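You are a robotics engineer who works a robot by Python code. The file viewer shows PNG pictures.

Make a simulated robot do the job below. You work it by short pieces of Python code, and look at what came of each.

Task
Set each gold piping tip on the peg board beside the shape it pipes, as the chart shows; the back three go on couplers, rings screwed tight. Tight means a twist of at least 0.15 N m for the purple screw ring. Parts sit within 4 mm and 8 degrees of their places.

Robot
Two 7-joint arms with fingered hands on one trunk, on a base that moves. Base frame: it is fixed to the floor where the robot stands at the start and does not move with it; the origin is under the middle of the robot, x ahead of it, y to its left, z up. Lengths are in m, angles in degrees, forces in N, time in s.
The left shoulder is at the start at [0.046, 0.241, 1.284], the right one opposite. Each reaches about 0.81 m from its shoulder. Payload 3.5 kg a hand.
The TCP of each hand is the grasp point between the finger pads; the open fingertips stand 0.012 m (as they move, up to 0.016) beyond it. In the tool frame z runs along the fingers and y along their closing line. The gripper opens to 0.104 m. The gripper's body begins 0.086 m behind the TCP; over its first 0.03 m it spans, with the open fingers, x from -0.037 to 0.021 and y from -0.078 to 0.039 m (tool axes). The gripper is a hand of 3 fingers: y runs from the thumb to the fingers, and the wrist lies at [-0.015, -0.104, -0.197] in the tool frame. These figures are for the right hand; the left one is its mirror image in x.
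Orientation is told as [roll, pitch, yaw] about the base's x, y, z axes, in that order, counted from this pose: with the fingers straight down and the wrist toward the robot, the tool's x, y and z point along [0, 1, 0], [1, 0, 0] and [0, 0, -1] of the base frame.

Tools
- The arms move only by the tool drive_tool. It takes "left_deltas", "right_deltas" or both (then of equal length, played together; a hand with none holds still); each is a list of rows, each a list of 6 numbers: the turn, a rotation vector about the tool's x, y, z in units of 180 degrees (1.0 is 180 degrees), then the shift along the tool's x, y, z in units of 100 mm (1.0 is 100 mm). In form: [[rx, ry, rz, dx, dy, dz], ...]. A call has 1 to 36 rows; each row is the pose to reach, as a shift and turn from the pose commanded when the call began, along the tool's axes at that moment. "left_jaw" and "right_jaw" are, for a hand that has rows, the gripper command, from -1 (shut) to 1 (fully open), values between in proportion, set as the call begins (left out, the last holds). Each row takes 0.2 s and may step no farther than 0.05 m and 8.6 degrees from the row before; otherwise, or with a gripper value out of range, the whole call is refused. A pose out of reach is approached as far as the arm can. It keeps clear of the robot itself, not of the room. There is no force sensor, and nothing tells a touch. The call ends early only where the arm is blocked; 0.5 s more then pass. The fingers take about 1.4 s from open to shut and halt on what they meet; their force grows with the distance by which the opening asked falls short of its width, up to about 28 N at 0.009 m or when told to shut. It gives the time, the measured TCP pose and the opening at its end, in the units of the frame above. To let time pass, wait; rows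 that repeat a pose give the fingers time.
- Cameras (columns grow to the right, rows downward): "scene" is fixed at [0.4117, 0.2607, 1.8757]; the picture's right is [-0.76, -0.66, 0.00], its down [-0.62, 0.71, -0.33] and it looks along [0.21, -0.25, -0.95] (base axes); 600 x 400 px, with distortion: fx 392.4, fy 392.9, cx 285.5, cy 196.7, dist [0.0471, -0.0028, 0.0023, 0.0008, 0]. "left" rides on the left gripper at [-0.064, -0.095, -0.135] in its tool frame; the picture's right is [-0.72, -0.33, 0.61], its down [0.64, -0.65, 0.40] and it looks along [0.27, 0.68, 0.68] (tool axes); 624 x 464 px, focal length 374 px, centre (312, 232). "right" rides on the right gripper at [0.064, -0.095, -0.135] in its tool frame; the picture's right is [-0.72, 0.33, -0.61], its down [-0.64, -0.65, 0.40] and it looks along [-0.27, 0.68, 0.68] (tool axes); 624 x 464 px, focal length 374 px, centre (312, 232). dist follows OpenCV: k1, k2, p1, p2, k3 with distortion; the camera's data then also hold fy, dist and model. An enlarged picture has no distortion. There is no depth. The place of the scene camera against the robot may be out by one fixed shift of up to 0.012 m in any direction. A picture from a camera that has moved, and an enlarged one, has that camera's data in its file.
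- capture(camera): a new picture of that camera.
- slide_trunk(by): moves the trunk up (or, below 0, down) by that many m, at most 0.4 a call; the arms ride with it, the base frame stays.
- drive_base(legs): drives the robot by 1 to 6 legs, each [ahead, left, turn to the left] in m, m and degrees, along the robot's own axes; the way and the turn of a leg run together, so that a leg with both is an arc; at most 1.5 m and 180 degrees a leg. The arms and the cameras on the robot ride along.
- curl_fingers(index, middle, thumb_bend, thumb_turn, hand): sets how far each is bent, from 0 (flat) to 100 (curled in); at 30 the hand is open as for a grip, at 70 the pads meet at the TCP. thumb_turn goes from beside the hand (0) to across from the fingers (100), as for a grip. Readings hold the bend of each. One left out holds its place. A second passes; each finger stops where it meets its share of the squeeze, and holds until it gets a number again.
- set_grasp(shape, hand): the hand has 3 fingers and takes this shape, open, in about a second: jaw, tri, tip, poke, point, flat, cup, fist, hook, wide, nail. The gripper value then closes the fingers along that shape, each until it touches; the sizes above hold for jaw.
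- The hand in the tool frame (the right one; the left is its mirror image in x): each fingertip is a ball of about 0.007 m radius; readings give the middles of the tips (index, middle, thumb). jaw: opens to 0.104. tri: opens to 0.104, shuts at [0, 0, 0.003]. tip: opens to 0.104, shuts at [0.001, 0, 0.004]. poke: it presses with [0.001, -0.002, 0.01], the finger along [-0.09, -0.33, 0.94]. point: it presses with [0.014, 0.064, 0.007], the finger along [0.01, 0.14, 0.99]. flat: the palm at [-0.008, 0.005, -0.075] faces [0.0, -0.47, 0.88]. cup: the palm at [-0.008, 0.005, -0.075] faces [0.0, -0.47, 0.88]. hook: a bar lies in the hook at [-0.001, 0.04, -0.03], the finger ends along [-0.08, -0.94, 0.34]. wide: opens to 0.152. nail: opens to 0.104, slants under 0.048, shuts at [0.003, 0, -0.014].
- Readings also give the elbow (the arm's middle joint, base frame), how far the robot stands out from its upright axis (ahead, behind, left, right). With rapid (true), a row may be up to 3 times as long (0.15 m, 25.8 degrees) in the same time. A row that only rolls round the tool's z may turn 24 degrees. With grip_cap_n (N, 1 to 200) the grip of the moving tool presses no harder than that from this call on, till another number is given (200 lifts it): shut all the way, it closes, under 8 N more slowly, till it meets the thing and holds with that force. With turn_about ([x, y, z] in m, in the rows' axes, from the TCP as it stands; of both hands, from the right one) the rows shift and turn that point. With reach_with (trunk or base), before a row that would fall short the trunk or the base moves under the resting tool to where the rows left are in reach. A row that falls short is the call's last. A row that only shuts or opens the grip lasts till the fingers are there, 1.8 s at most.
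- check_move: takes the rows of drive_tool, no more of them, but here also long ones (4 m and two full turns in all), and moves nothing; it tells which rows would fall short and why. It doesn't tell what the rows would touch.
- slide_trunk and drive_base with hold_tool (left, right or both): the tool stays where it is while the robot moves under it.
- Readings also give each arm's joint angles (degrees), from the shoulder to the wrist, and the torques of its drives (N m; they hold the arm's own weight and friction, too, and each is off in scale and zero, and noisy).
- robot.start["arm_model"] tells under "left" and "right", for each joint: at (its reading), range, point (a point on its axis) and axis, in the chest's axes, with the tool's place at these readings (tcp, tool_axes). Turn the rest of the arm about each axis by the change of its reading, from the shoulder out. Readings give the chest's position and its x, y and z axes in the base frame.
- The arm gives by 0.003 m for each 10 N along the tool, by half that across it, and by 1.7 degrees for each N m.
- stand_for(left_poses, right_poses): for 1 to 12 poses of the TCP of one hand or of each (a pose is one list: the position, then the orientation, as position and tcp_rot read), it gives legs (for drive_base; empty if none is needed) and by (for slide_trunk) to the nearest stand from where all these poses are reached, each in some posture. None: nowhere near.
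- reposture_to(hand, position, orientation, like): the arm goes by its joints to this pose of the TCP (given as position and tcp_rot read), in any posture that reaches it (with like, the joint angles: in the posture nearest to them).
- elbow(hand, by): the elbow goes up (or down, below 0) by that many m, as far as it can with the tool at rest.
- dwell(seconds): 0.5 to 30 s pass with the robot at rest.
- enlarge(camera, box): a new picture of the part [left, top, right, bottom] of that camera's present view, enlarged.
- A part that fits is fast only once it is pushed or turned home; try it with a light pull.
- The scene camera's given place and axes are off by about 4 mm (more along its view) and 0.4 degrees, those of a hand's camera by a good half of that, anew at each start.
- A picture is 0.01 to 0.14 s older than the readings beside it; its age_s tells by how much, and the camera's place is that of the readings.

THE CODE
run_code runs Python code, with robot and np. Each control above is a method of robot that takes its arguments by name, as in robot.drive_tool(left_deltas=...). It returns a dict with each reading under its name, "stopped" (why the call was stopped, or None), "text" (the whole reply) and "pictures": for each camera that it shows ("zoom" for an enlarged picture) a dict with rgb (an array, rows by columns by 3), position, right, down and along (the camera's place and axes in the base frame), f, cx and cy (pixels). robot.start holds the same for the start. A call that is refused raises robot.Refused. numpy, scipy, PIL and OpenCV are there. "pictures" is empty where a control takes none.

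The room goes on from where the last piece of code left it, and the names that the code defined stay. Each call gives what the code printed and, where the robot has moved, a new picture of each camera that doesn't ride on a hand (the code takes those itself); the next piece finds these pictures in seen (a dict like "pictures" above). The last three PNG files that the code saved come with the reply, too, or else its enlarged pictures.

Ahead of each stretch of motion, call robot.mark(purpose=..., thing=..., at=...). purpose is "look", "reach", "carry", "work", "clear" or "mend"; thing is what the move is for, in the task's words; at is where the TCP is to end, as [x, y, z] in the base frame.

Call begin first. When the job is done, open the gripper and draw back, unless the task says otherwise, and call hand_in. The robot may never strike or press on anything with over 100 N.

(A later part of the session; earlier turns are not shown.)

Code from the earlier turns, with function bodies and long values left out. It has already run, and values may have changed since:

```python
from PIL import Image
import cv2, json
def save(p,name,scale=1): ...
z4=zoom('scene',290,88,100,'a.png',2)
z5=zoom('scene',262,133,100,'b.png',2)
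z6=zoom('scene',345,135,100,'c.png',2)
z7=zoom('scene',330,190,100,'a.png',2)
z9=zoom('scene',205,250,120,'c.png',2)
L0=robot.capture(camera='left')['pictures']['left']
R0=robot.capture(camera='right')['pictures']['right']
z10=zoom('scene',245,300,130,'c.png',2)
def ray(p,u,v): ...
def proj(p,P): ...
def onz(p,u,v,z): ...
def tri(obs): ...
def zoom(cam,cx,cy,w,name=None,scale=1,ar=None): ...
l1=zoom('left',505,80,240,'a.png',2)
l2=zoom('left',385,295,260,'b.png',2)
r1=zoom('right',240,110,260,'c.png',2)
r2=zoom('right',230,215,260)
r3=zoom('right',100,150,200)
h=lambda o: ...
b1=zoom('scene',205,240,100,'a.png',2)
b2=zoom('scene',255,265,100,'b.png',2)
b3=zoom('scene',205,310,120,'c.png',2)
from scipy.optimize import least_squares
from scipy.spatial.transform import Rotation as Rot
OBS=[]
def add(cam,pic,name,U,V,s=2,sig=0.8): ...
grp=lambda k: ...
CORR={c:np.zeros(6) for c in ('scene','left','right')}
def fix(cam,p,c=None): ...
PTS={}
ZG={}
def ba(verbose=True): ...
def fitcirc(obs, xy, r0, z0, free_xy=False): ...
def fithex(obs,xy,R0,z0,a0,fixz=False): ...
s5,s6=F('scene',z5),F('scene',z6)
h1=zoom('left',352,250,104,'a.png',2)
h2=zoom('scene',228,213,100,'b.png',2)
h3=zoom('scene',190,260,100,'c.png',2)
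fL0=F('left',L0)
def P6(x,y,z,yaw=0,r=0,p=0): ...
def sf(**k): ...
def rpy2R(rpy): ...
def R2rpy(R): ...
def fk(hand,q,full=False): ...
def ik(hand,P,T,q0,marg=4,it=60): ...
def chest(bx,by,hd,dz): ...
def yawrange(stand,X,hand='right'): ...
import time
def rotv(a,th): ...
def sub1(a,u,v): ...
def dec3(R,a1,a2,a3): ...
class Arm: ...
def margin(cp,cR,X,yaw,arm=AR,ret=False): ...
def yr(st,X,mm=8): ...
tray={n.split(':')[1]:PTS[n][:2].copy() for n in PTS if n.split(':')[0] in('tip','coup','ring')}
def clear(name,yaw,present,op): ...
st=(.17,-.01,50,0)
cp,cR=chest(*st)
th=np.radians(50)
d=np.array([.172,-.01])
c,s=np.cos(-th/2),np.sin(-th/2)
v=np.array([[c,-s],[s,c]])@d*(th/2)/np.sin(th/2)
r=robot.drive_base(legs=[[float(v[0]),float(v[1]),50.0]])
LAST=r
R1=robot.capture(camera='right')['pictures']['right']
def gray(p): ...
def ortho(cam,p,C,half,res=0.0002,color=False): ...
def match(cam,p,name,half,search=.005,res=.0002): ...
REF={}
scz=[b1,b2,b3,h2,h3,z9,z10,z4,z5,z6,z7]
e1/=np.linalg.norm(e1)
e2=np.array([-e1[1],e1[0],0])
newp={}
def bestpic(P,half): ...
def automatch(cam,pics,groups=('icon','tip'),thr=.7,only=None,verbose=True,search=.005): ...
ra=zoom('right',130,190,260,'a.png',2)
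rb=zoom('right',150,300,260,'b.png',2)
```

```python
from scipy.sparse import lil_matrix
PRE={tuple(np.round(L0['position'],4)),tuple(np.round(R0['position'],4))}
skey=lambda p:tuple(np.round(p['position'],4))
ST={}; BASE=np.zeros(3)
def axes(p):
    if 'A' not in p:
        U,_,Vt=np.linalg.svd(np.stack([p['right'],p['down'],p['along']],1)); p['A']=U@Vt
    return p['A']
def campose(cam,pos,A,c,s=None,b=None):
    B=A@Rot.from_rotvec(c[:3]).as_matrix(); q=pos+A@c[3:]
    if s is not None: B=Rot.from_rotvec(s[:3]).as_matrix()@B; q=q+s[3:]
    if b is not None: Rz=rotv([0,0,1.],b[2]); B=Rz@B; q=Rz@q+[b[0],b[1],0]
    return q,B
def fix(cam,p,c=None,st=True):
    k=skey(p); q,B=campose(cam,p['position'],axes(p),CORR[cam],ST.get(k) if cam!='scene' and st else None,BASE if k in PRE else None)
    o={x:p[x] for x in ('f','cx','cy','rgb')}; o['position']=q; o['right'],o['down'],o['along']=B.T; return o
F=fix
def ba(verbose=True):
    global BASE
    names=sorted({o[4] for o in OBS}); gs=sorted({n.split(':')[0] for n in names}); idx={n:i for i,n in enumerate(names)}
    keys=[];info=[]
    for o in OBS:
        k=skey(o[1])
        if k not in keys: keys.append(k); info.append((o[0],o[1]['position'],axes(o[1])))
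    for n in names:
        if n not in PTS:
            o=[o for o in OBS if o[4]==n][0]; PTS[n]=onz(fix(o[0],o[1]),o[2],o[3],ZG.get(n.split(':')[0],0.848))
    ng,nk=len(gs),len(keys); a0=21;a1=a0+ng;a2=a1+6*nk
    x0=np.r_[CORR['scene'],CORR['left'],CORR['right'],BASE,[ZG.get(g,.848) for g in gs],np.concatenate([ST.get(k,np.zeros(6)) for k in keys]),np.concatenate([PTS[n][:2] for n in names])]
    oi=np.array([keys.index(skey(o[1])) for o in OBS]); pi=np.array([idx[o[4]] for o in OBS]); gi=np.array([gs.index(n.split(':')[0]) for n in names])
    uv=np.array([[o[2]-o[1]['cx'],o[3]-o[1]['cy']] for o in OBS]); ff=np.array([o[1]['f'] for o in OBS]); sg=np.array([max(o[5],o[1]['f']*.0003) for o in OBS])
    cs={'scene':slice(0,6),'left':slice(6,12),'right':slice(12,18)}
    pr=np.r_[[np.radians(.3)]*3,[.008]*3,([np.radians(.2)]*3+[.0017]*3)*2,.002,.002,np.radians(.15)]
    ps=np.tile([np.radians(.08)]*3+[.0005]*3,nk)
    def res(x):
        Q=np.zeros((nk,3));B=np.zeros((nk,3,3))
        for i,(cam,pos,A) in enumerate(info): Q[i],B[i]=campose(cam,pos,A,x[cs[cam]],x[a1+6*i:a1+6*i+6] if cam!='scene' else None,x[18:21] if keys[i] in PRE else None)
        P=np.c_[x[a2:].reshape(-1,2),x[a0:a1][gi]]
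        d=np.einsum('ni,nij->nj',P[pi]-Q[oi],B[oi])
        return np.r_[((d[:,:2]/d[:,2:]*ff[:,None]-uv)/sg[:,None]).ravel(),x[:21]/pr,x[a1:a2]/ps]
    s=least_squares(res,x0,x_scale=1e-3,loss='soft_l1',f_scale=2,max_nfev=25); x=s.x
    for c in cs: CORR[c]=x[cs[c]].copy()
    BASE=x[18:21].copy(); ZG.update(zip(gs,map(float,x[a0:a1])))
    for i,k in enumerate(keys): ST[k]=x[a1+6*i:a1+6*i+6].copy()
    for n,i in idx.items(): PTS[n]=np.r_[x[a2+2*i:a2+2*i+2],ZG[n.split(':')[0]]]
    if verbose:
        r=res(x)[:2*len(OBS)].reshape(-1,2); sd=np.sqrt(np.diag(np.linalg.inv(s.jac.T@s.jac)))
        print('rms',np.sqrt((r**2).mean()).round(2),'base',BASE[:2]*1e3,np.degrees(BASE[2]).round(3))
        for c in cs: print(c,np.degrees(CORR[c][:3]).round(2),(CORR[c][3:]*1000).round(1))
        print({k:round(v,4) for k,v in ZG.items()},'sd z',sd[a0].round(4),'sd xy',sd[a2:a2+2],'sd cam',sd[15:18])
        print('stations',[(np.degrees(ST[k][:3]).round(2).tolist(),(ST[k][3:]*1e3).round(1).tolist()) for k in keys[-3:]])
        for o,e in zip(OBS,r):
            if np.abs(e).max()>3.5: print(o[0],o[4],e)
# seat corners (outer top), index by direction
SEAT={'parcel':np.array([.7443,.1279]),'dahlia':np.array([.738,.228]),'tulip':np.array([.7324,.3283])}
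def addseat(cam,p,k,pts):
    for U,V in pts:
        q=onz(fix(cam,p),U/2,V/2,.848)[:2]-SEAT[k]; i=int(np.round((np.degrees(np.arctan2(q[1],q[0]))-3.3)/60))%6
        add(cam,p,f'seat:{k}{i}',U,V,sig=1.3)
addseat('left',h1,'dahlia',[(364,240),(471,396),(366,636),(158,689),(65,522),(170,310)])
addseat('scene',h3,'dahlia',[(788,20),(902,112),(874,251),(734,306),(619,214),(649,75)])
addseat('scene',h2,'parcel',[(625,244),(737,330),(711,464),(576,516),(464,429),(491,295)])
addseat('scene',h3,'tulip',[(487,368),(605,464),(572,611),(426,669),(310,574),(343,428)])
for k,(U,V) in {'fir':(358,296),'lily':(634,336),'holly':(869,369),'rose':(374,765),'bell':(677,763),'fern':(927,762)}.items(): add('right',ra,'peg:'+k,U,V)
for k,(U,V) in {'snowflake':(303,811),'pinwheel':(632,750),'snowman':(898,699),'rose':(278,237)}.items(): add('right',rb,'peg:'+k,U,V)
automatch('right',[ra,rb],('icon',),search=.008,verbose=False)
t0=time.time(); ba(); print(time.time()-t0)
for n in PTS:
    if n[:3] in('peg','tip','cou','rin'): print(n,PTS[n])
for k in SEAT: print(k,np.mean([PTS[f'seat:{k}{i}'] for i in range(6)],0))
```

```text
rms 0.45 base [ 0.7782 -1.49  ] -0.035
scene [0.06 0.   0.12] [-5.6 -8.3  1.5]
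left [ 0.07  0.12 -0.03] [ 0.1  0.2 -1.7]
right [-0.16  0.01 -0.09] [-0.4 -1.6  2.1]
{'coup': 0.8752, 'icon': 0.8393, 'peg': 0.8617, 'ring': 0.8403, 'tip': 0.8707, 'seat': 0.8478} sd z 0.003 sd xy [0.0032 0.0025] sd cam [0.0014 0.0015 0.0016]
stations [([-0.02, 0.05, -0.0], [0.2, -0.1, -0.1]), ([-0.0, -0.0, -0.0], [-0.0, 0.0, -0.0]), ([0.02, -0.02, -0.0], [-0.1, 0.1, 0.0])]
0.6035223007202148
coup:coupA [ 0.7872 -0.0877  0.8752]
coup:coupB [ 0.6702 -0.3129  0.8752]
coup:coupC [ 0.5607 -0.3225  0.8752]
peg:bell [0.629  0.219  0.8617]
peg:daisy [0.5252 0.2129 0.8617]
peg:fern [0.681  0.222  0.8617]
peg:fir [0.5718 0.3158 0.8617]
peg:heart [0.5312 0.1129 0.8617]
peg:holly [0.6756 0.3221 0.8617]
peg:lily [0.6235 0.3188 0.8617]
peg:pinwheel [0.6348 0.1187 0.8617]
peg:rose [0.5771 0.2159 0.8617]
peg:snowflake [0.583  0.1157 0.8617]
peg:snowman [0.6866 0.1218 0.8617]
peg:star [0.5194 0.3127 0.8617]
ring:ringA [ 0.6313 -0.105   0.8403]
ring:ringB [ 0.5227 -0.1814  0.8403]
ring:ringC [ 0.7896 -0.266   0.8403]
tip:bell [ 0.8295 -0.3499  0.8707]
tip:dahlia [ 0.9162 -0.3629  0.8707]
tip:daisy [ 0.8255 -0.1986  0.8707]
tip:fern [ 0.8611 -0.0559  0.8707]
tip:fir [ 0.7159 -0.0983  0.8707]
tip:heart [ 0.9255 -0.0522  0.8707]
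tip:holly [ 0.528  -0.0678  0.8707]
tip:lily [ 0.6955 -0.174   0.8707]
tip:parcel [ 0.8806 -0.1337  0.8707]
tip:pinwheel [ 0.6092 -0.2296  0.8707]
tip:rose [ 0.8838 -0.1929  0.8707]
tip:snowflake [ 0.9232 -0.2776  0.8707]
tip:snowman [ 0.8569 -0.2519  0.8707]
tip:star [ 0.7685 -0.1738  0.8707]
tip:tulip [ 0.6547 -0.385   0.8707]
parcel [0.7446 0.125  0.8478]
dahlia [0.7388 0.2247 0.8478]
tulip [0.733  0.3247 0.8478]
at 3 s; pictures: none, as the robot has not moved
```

```python
def meas(r=None):
    r=LAST if r is None else r
    return np.array(r['right_position'],float),rpy2R(r['right_tcp_rot'])
CMD=list(meas())
LOG=[]
def rows_of(poses):
    P0,R0_=CMD
    return [[float(v) for v in np.r_[Rot.from_matrix(R0_.T@R).as_rotvec()/np.pi,R0_.T@(P-P0)*10]] for P,R in poses]
def jawof(op): return float(np.clip(op/0.104*2-1,-1,1))
def drive(poses,op=None,cap=None,free=True,quiet=False,**kw):
    global LAST
    a=dict(right_deltas=rows_of(poses),**kw)
    if op is not None: a['right_jaw']=jawof(op)
    if cap is not None: a['grip_cap_n']=float(cap)
    r=robot.drive_tool(**a); LAST=r; P,R=meas()
    tp,tR=poses[-1]; e=P-tp; er=Rot.from_matrix(R@tR.T).as_rotvec()
    LOG.append((tp.copy(),tR.copy(),r))
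    if r['stopped']:
        CMD[:]=[P,R]; print('STOPPED',r['stopped'],r['text'])
    elif free: CMD[:]=[tp+.4*e,Rot.from_rotvec(.25*er).as_matrix()@tR]
    else: CMD[:]=[tp.copy(),tR.copy()]
    if not quiet: print(f"t={r['t']} n={len(poses)} pos={P} rot={r['right_tcp_rot']} err={(e*1e3).round(1)} {np.degrees(er).round(1)} open={r['right_opening']} q={r['right_joint angles']} chestz={r['chest position'][2]}")
    if r['stopped']: raise RuntimeError('stopped')
    return r
def poly(pts,rad=.03):
    pts=[np.array(p,float) for p in pts]; pts=[p for i,p in enumerate(pts) if i==0 or np.linalg.norm(p-pts[i-1])>1e-5]
    out=[pts[0]]
    for i in range(1,len(pts)-1):
        a,b,c=pts[i-1:i+2]; la,lc=np.linalg.norm(a-b),np.linalg.norm(c-b)
        ra_=min(rad if abs(a-b)[2]>.9*la else 2*rad,la*(.5 if i>1 else .9)); rc=min(rad if abs(c-b)[2]>.9*lc else 2*rad,lc*(.5 if i<len(pts)-2 else .9))
        p0=b+(a-b)*ra_/la; p2=b+(c-b)*rc/lc
        out+=[(1-t)**2*p0+2*t*(1-t)*b+t*t*p2 for t in np.linspace(0,1,12)]
    out.append(pts[-1]); out=np.array(out); s=np.r_[0,np.cumsum(np.linalg.norm(np.diff(out,axis=0),axis=1))]
    ss=np.linspace(0,s[-1],500); return np.stack([np.interp(ss,s,out[:,i]) for i in range(3)],1),ss
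def path(pts,yaw,vmax=.046,acc=.014,dec=.008,rad=.03,start=None,wmax=7.8):
    P0,R0_=CMD if start is None else start
    X,s=poly([P0]+list(pts),rad); R1_=rpy2R([0,0,yaw]) if np.ndim(yaw)==0 else yaw
    rv=Rot.from_matrix(R1_@R0_.T).as_rotvec(); ang=np.degrees(np.linalg.norm(rv))
    hs=np.r_[0,np.cumsum(np.linalg.norm(np.diff(X[:,:2],axis=0),axis=1))]
    u=hs/hs[-1] if hs[-1]>.02 else s/s[-1]; u=.7*u+.3*u*u*(3-2*u)
    ds=s[1]-s[0]; du=np.maximum(np.gradient(u)/ds*ang,1e-9)
    v=np.minimum(vmax,wmax/du); v[0]=v[-1]=.0015
    for i in range(1,len(v)): v[i]=min(v[i],np.sqrt(v[i-1]**2+2*acc*ds))
    for i in range(len(v)-2,-1,-1): v[i]=min(v[i],np.sqrt(v[i+1]**2+2*dec*ds))
    t=np.r_[0,np.cumsum(ds/(.5*(v[1:]+v[:-1])))]; n=max(1,int(np.ceil(t[-1]))); tt=np.linspace(0,t[-1],n+1)[1:]
    return [(np.array([np.interp(a,t,X[:,i]) for i in range(3)]),Rot.from_rotvec(rv*np.interp(a,t,u)).as_matrix()@R0_) for a in tt]
def hold(n=1): return [(CMD[0].copy(),CMD[1].copy())]*n
def check(poses):
    r=robot.check_move(right_deltas=rows_of(poses)); return r['text']
OFF=np.array([-.0025,0.0,0])
def tcp_for(xy,z,yaw,off=None): return np.r_[xy[:2],z]-rpy2R([0,0,yaw])@(OFF if off is None else off)
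g=tcp_for(PTS['coup:coupA'],.915,60)
pp=path([g+[0,0,.05],g],60); print(len(pp),check(pp))
```

```text
12 every row is in reach
right fingertips at the last pose, as now bent (base frame): [[0.808, -0.033, 0.912], [0.823, -0.041, 0.911], [0.755, -0.137, 0.913]]
at 3 s; pictures: scene
```

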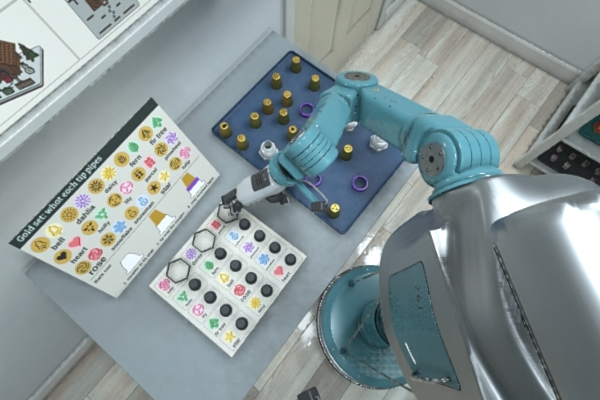

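```python
def mark(purpose,thing,at): robot.mark(purpose=purpose,thing=thing,at=[round(float(v),4) for v in at])
mark('reach','coupler',tcp_for(PTS['coup:coupA'],.859,60))
r=drive(pp,op=.06); print(r['right_fingertips'],r['right_elbow'])
def snap(name='a.png',scale=2):
    p=robot.capture(camera='right')['pictures']['right']
    if name: save(p,name,scale)
    return p
R2=snap()
automatch('right',[R2],('tip',),thr=.75)
```

```text
t=5.4 n=12 pos=[ 0.7844 -0.0856  0.9147] rot=[0.2, 0.2, 60.0] err=[-0.6  0.9 -0.3] [-0.1  0.3 -0. ] open=0.06 q=[-26.0, 43.9, 37.7, 104.7, 67.7, -63.8, -26.1] chestz=1.2844
[[0.0056, 0.0369, 0.004], [-0.011, 0.0376, 0.0041], [0.0004, -0.0378, 0.0033]] [0.5087, -0.3295, 1.095]
right tip:fir:0.97(-0.5,0.7)
at 5 s; pictures: scene, a.png
```

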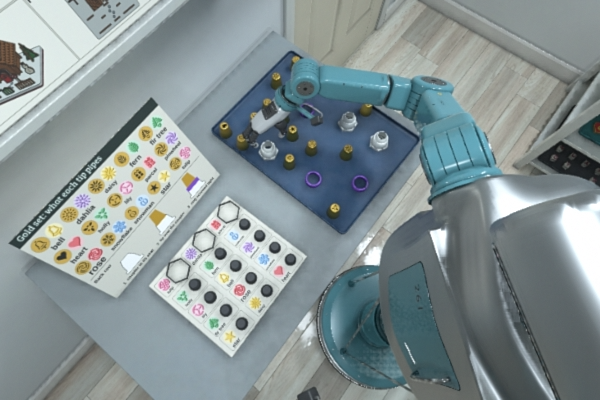

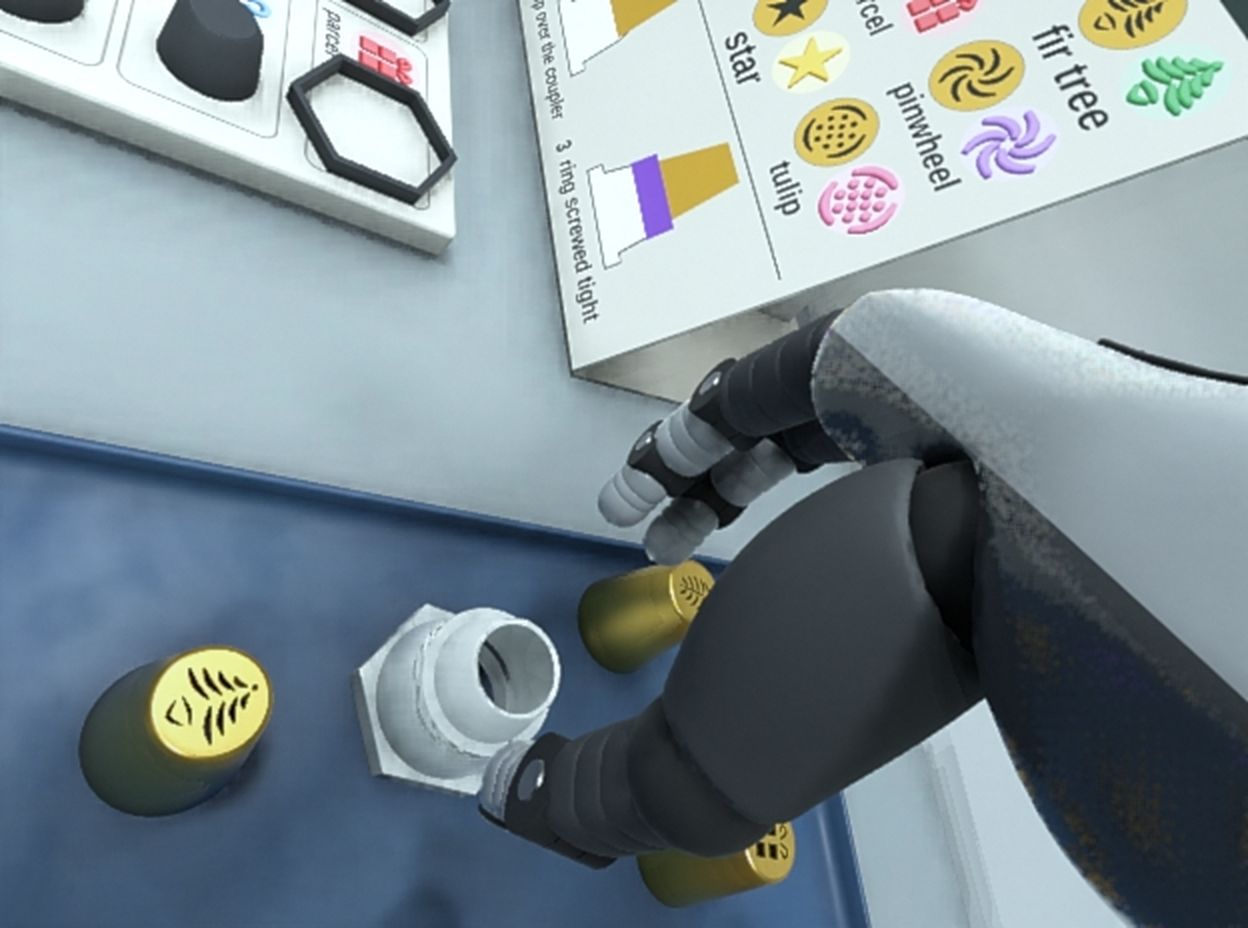

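```python
def overlay(cam,p,name,curves,scale=2,balls=(),st=True):
    f=fix(cam,p,st=st); im=np.array(Image.fromarray(p['rgb']).resize((p['rgb'].shape[1]*scale,p['rgb'].shape[0]*scale),Image.LANCZOS))
    for c,col in curves:
        uv=(proj(f,np.array(c))*scale-.5); cv2.polylines(im,[np.round(uv*16).astype(np.int32)],True,col,1,cv2.LINE_AA,4)
    for P,rad in balls:
        d=P-f['position']; d/=np.linalg.norm(d); a=np.cross(d,[0,0,1.]); a/=np.linalg.norm(a); b=np.cross(d,a); t=np.linspace(0,2*np.pi,40)[:,None]
        uv=proj(f,P+rad*(a*np.cos(t)+b*np.sin(t)))*scale-.5; cv2.polylines(im,[np.round(uv*16).astype(np.int32)],True,(255,0,0),1,cv2.LINE_AA,4)
    Image.fromarray(im).save(name)
def circ(xy,r,z,n=48,a0=0):
    t=np.radians(a0)+np.arange(n)*2*np.pi/n; return np.c_[xy[0]+r*np.cos(t),xy[1]+r*np.sin(t),np.full(n,z)]
def coupmodel(xy,ztop,ang,col=(255,0,0)):
    return [(circ(xy,.0135,ztop),col),(circ(xy,.0204,ztop-.0149),col),(circ(xy,.0292,ztop-.0405,6,ang),col)]
def tipsW():
    P,R=meas(); return [P+R@np.array(t) for t in LAST['right_fingertips']]
q1=zoom('right',270,325,200)
overlay('right',q1,'a.png',coupmodel(PTS['coup:coupA'],ZG['coup'],47.8),balls=[(t,.007) for t in tipsW()],st=False)
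q2=zoom('right',165,60,150,'b.png',2); q3=zoom('right',110,360,150)
automatch('right',[q1,q3],('tip',),thr=.75); automatch('right',[q2],('icon',),thr=.7)
q4=zoom('scene',265,135,100)
overlay('scene',q4,'c.png',coupmodel(PTS['coup:coupA'],ZG['coup'],47.8),balls=[(t,.007) for t in tipsW()])
```

```text
right tip:fern:0.84(-0.5,0.7) tip:fir:0.97(-0.5,0.7)
right icon:parcel:0.80(-0.7,1.9)
at 5 s; pictures: a.png, b.png, c.png
```

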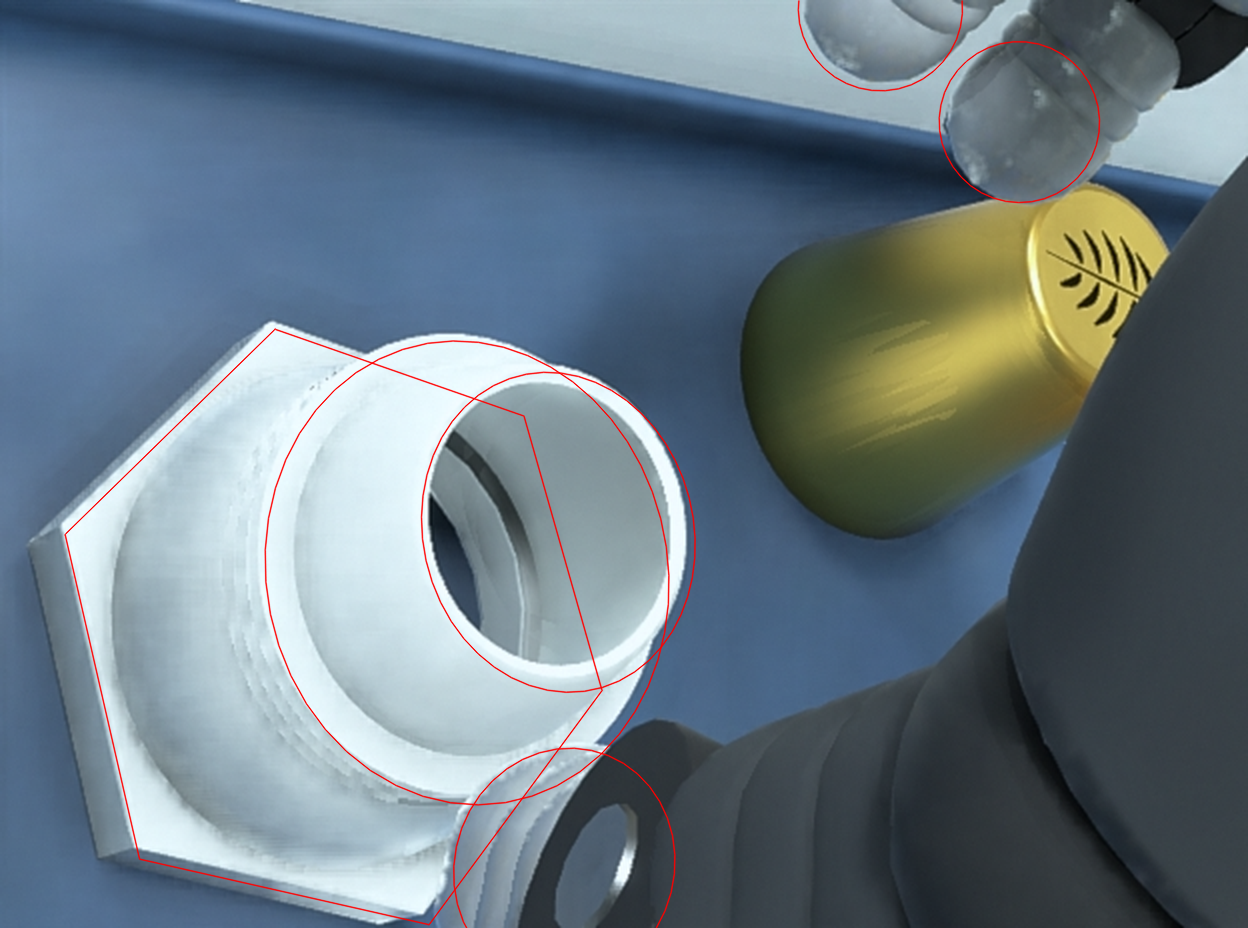

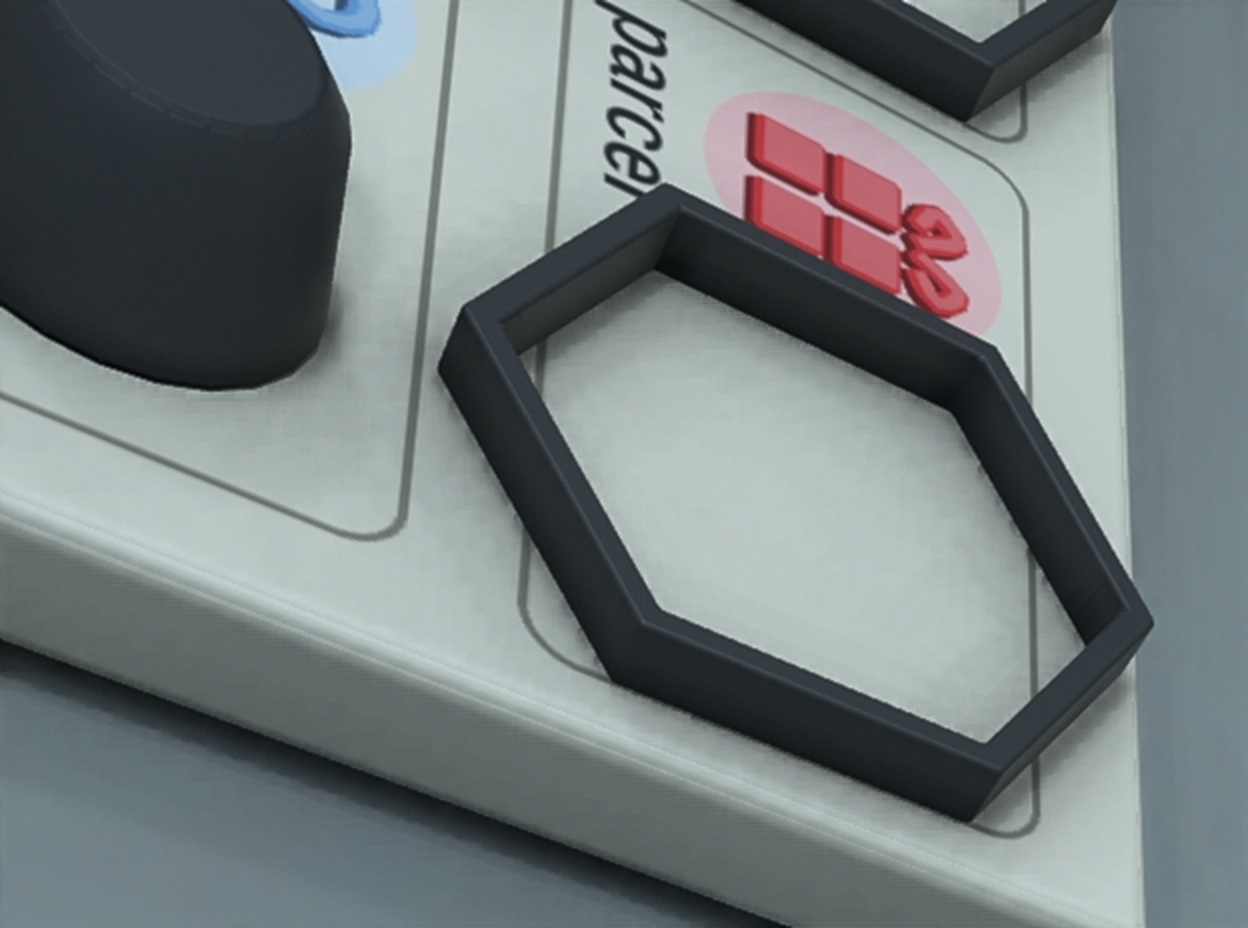

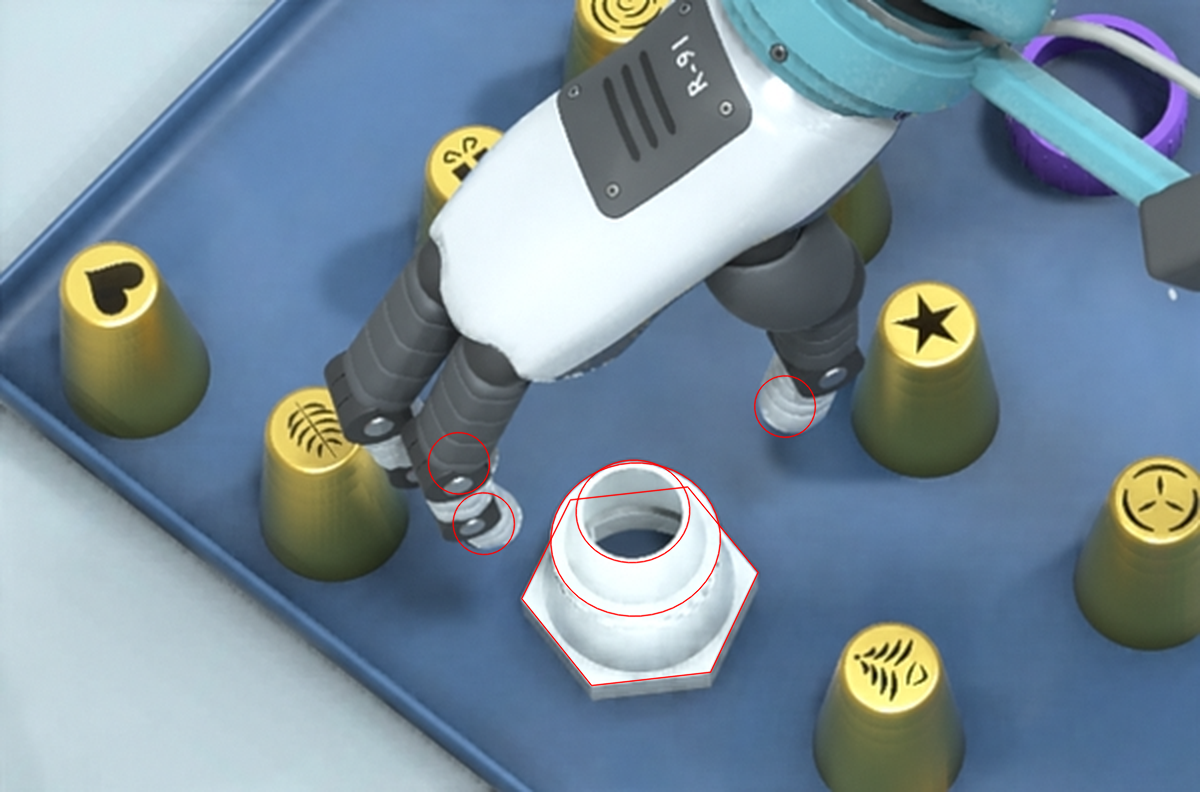

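```python
add('right',q1,'coup:coupA',549.5,523,sig=1.2)
addseat('right',q2,'parcel',[(665,183),(996,347),(1153,622),(1000,768),(642,622),(465,305)])
OBS[:]=[o for o in OBS if not(o[1] is q2 and o[4]=='icon:parcel')]
ba(); print(PTS['coup:coupA'])
g=tcp_for(PTS['coup:coupA'],ZG['coup']-.0195+.004,60); print(g)
r=drive(path([g],60,dec=.005))
print(r['right_fingertips'])
```

```text
rms 0.46 base [ 0.7142 -1.3769] -0.041
scene [0.01 0.05 0.13] [-5.9 -8.6  2.6]
left [ 0.06  0.13 -0.01] [ 0.3  0.3 -1.8]
right [-0.17 -0.04 -0.1 ] [-0.5 -1.7  1.8]
{'coup': 0.8755, 'icon': 0.8399, 'peg': 0.8623, 'ring': 0.8408, 'tip': 0.8711, 'seat': 0.8485} sd z 0.0018 sd xy [0.0015 0.0015] sd cam [0.0013 0.0014 0.0014]
stations [([-0.0, 0.0, -0.0], [0.0, 0.0, 0.0]), ([0.04, -0.01, -0.03], [-0.1, 0.2, -0.0]), ([-0.03, -0.0, 0.03], [0.1, -0.1, 0.1])]
[ 0.7856 -0.0875  0.8755]
[ 0.7835 -0.0863  0.86  ]
t=7.1 n=6 pos=[ 0.7831 -0.0865  0.8617] rot=[0.2, 0.1, 60.0] err=[-0.4 -0.2  1.7] [ 0.   0.2 -0. ] open=0.06 q=[-23.5, 40.8, 31.6, 97.6, 66.2, -57.5, -32.2] chestz=1.2844
[[0.0056, 0.0369, 0.004], [-0.011, 0.0376, 0.0041], [0.0004, -0.0378, 0.0033]]
at 7 s; pictures: scene
```

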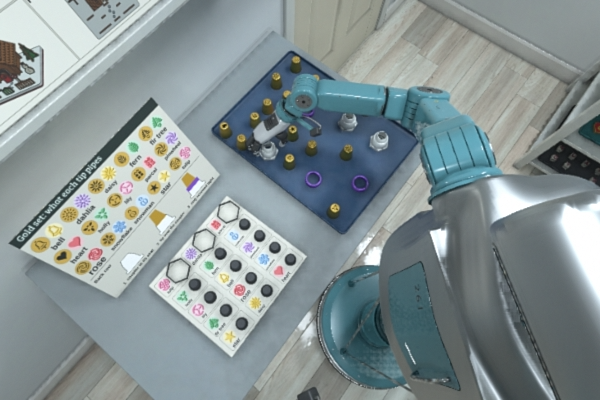

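```python
r=drive(hold(),op=0,cap=14,free=False); print(r['right_fingertips'],r['right_bend'])
g1=zoom('right',290,290,220)
overlay('right',g1,'a.png',coupmodel(PTS['coup:coupA'],ZG['coup'],47.8),balls=[(t,.007) for t in tipsW()],st=False)
g2=zoom('scene',265,140,100)
overlay('scene',g2,'b.png',coupmodel(PTS['coup:coupA'],ZG['coup'],47.8),balls=[(t,.007) for t in tipsW()])
```

```text
t=9.0 n=1 pos=[ 0.7832 -0.0864  0.8615] rot=[0.2, 0.2, 60.0] err=[-0.1 -0.   0.8] [-0.1  0.2 -0. ] open=0.0307 q=[-23.5, 40.8, 31.5, 97.6, 66.2, -57.4, -32.2] chestz=1.2844
[[0.0071, 0.0204, 0.0038], [-0.0109, 0.022, 0.0038], [0.0001, -0.0248, 0.0032]] [60.0, 58.0, 57.0, 100.0]
at 9 s; pictures: scene, a.png, b.png
```

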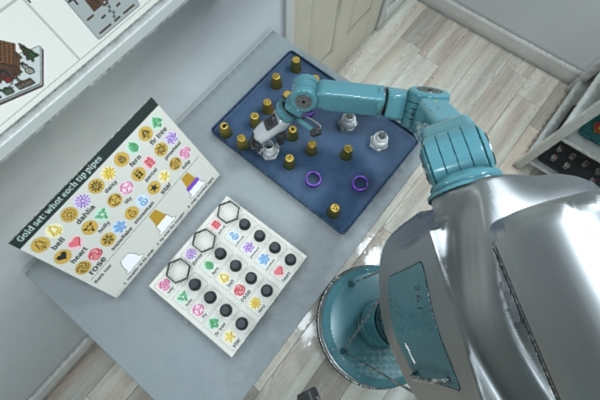

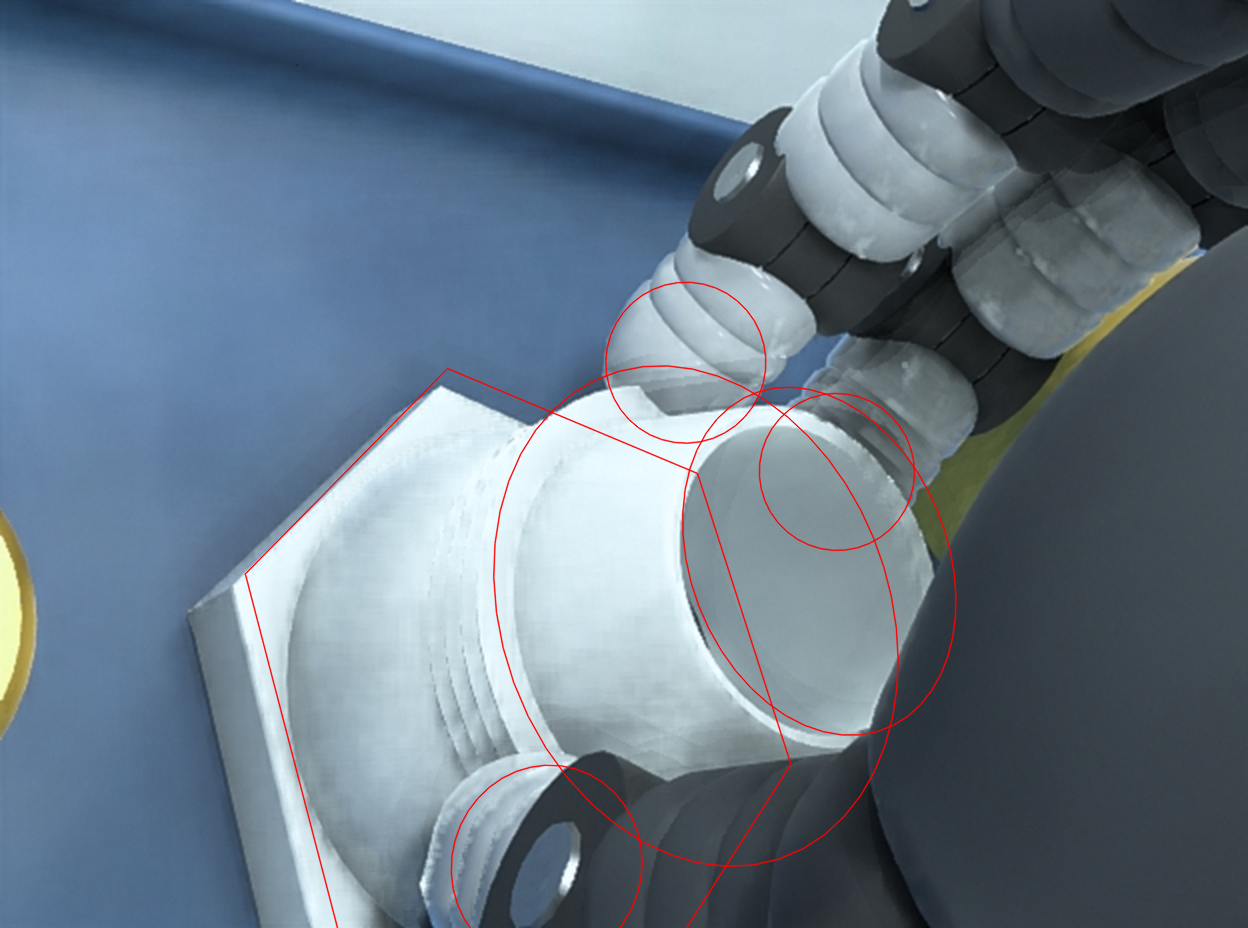

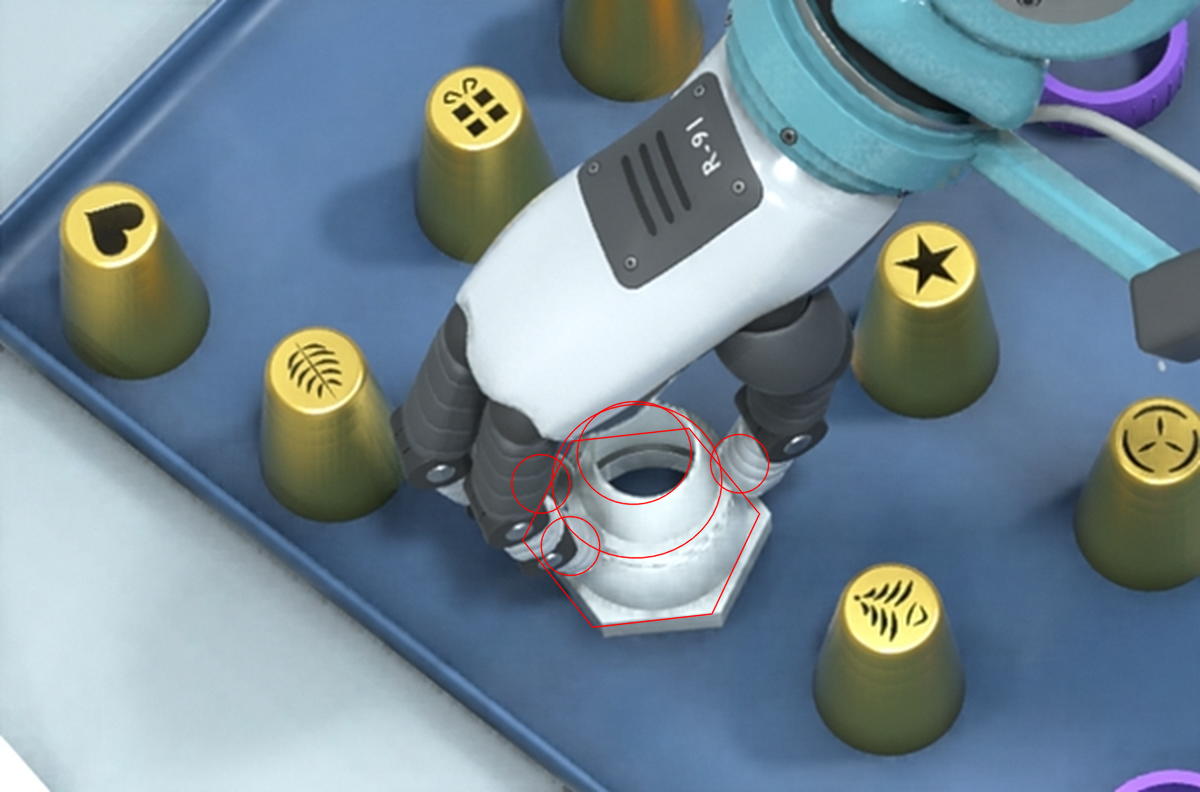

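```python
HB,HT,SH,TOP=0,.0088,.0343,.0492
def fitcoup(obs,c0,ang0,prior_tilt=np.radians(5)):
    # obs: (fixed pic, kind, z, R, pts); kind 'c' = hex corner, 'o' = point on circle ; pose: base centre + rotvec
    def res(x):
        R=Rot.from_rotvec([x[3],x[4],0]).as_matrix()@rotv([0,0,1.],x[5]); r=[]
        for p,kind,z,rad,pts in obs:
            for U,V in pts:
                o=R.T@(p['position']-x[:3]); d=R.T@ray(p,U/2,V/2); q=(o+d*(z-o[2])/d[2])[:2]
                if kind=='c':
                    a=np.round(np.arctan2(q[1],q[0])/(np.pi/3))*np.pi/3; r+=list(q-rad*np.array([np.cos(a),np.sin(a)]))
                else: r.append(np.linalg.norm(q)-rad)
        return np.r_[np.array(r)/.0003,x[3:5]/prior_tilt]
    s=least_squares(res,[*c0,0,0,np.radians(ang0)],x_scale=[1e-3]*3+[.03]*3); x=s.x
    R=Rot.from_rotvec([x[3],x[4],0]).as_matrix()@rotv([0,0,1.],x[5])
    print('base',x[:3],'tilt',np.degrees(x[3:5]).round(2),'ang',round(np.degrees(x[5])%60,2),'rms mm',round(np.sqrt((s.fun**2).mean())*.3,2))
    return x[:3],R
fq1=fix('right',q1); fq4=fix('scene',q4)
# free-standing reference
fitcoup([(fq1,'c',HT,.0292,[(272,321),(60,525),(134,849),(423,913)]),(fq1,'c',HB,.0292,[(28,542),(98,857),(380,924)]),(fq1,'o',TOP,.012,[(429,520),(537,381),(670,530),(560,665)]),(fq1,'o',SH,.0204,[(261,560),(450,333),(330,745)]),(fq4,'c',HB,.0292,[(591,699),(709,687)])],[.7856,-.0875,.826],47.8)
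fg1,fg2=fix('right',g1),fix('scene',g2)
cA,RA=fitcoup([(fg1,'c',HT,.0292,[(440,386),(232,582)]),(fg1,'c',HB,.0292,[(188,610)]),(fg1,'o',SH,.0204,[(478,560),(483,640),(505,720),(560,409),(620,386)]),(fg1,'o',TOP,.012,[(682,550),(700,478),(780,427),(718,660),(800,725)]),(fg2,'c',HT,.0292,[(603,625),(722,614),(770,515)]),(fg2,'c',HB,.0292,[(603,637),(720,627)])],[.7856,-.0875,.826],47.8)
def coupcurves(c,R,col=(255,0,0)):
    return [(circ([0,0],r,z,n)@R.T+c,col) for r,z,n in ((.012,TOP,48),(.0204,SH,48),(.0292,HT,6),(.0292,HB,6))]
overlay('right',g1,'a.png',coupcurves(cA,RA)); overlay('scene',g2,'b.png',coupcurves(cA,RA))
```

```text
base [ 0.7864 -0.0871  0.8264] tilt [ 0.44 -0.59] ang 47.61 rms mm 0.19
base [ 0.7838 -0.0897  0.8269] tilt [-0.34 -0.08] ang 46.15 rms mm 0.26
at 9 s; pictures: a.png, b.png
```

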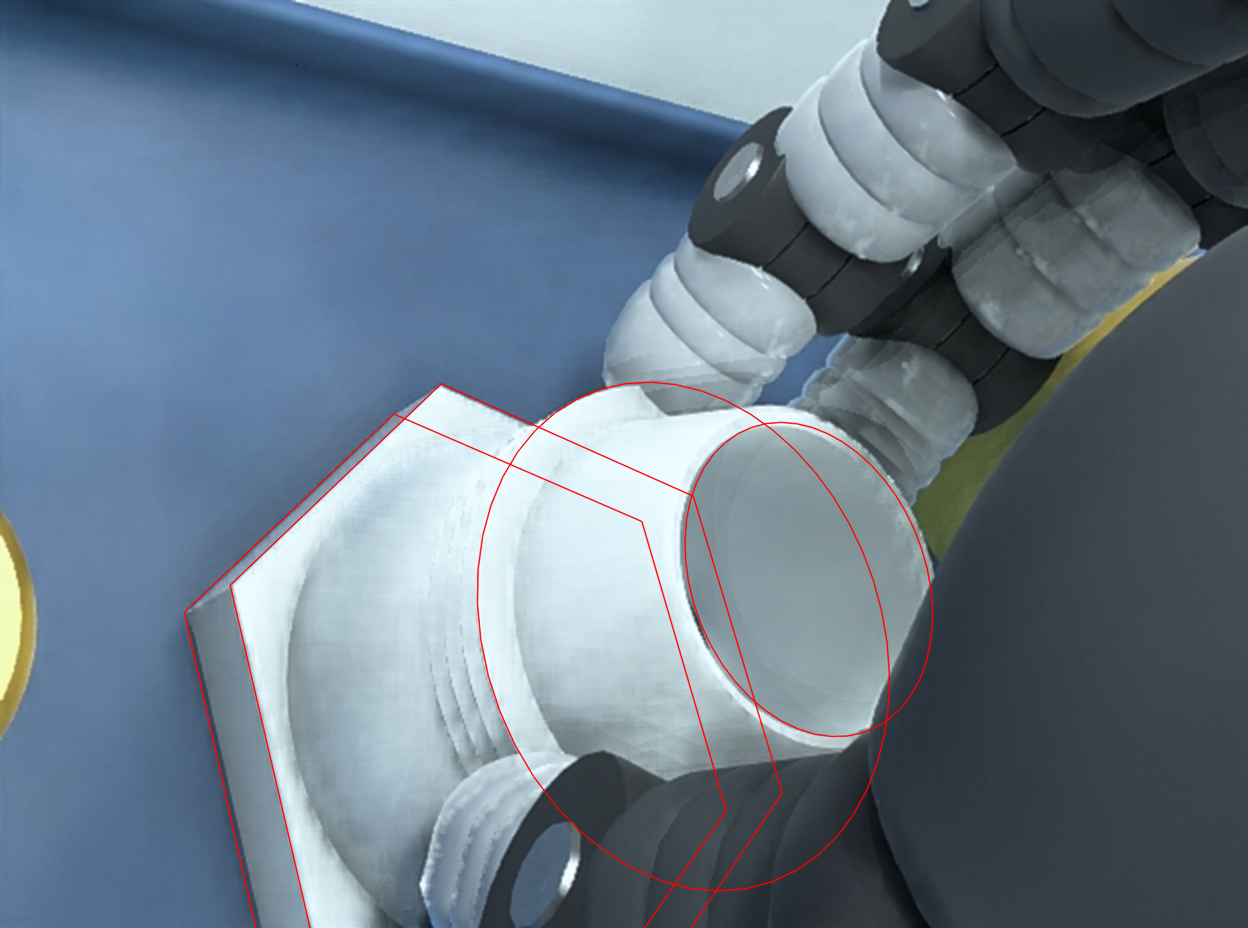

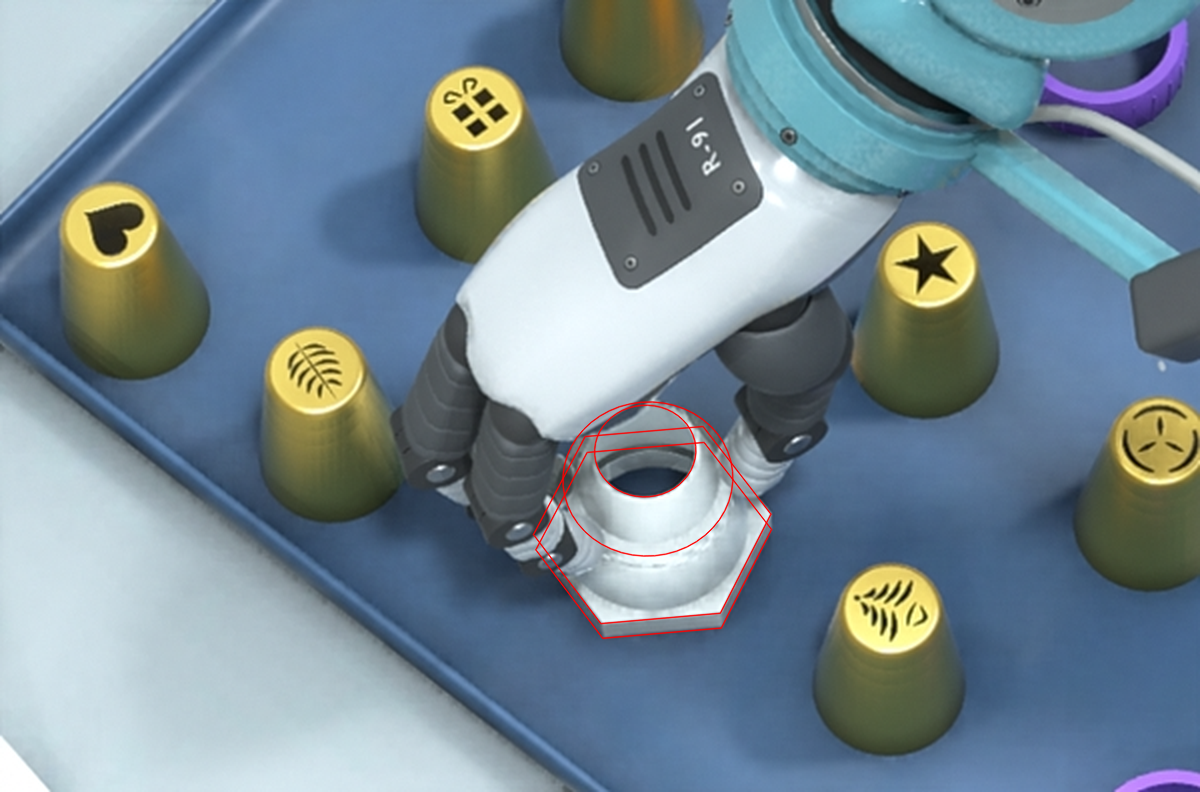

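```python
def seatpose(k):
    C=np.array([PTS[f'seat:{k}{i}'] for i in range(6)]); return C.mean(0)
SANG=3.3
def inhand(c,R,pose=None):
    P,T=meas() if pose is None else pose; return T.T@(c-P),T.T@R
def coup_target(ih,k,zbase,yaw_hint):
    o,Ro=ih; best=None
    for m in range(6):
        T=rotv([0,0,1.],np.radians(SANG+60*m))@Ro.T; y=R2rpy(T)[2]
        if best is None or abs(y-yaw_hint)<best[0]: best=(abs(y-yaw_hint),y)
    T=rpy2R([0,0,best[1]]); return np.r_[seatpose(k)[:2],zbase]-T@o,best[1]
IH=inhand(cA,RA); print(IH[0])
g,yaw=coup_target(IH,'tulip',ZG['seat']+.005,75); print(g,yaw)
up=lambda P,z:np.r_[P[:2],z]
pp=path([up(CMD[0],.94),up(g,.94),g],yaw); print(len(pp),check(pp))
mark('carry','coupler',g-[0,0,.0135])
r=drive(pp); print(r['right_fingertips'])
g1=zoom('right',270,300,240,'a.png',2); g2=zoom('scene',180,268,100,'b.png',2)
```

```text
[-0.0023 -0.0024  0.0346]
[0.7303 0.3272 0.888 ] 77.1498265449946
16 every row is in reach
right fingertips at the last pose, as now bent (base frame): [[0.728, 0.349, 0.884], [0.746, 0.346, 0.884], [0.725, 0.303, 0.885]]
t=12.5 n=16 pos=[0.7312 0.3279 0.8851] rot=[-0.2, 0.0, 77.0] err=[ 0.9  0.7 -2.9] [-0.  -0.2 -0.1] open=0.031 q=[43.9, 19.7, -26.0, 64.9, 39.6, -60.1, -14.5] chestz=1.284
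[[0.006, 0.02, 0.0048], [-0.0109, 0.022, 0.0038], [-0.0001, -0.0263, 0.0028]]
at 13 s; pictures: scene, a.png, b.png
```

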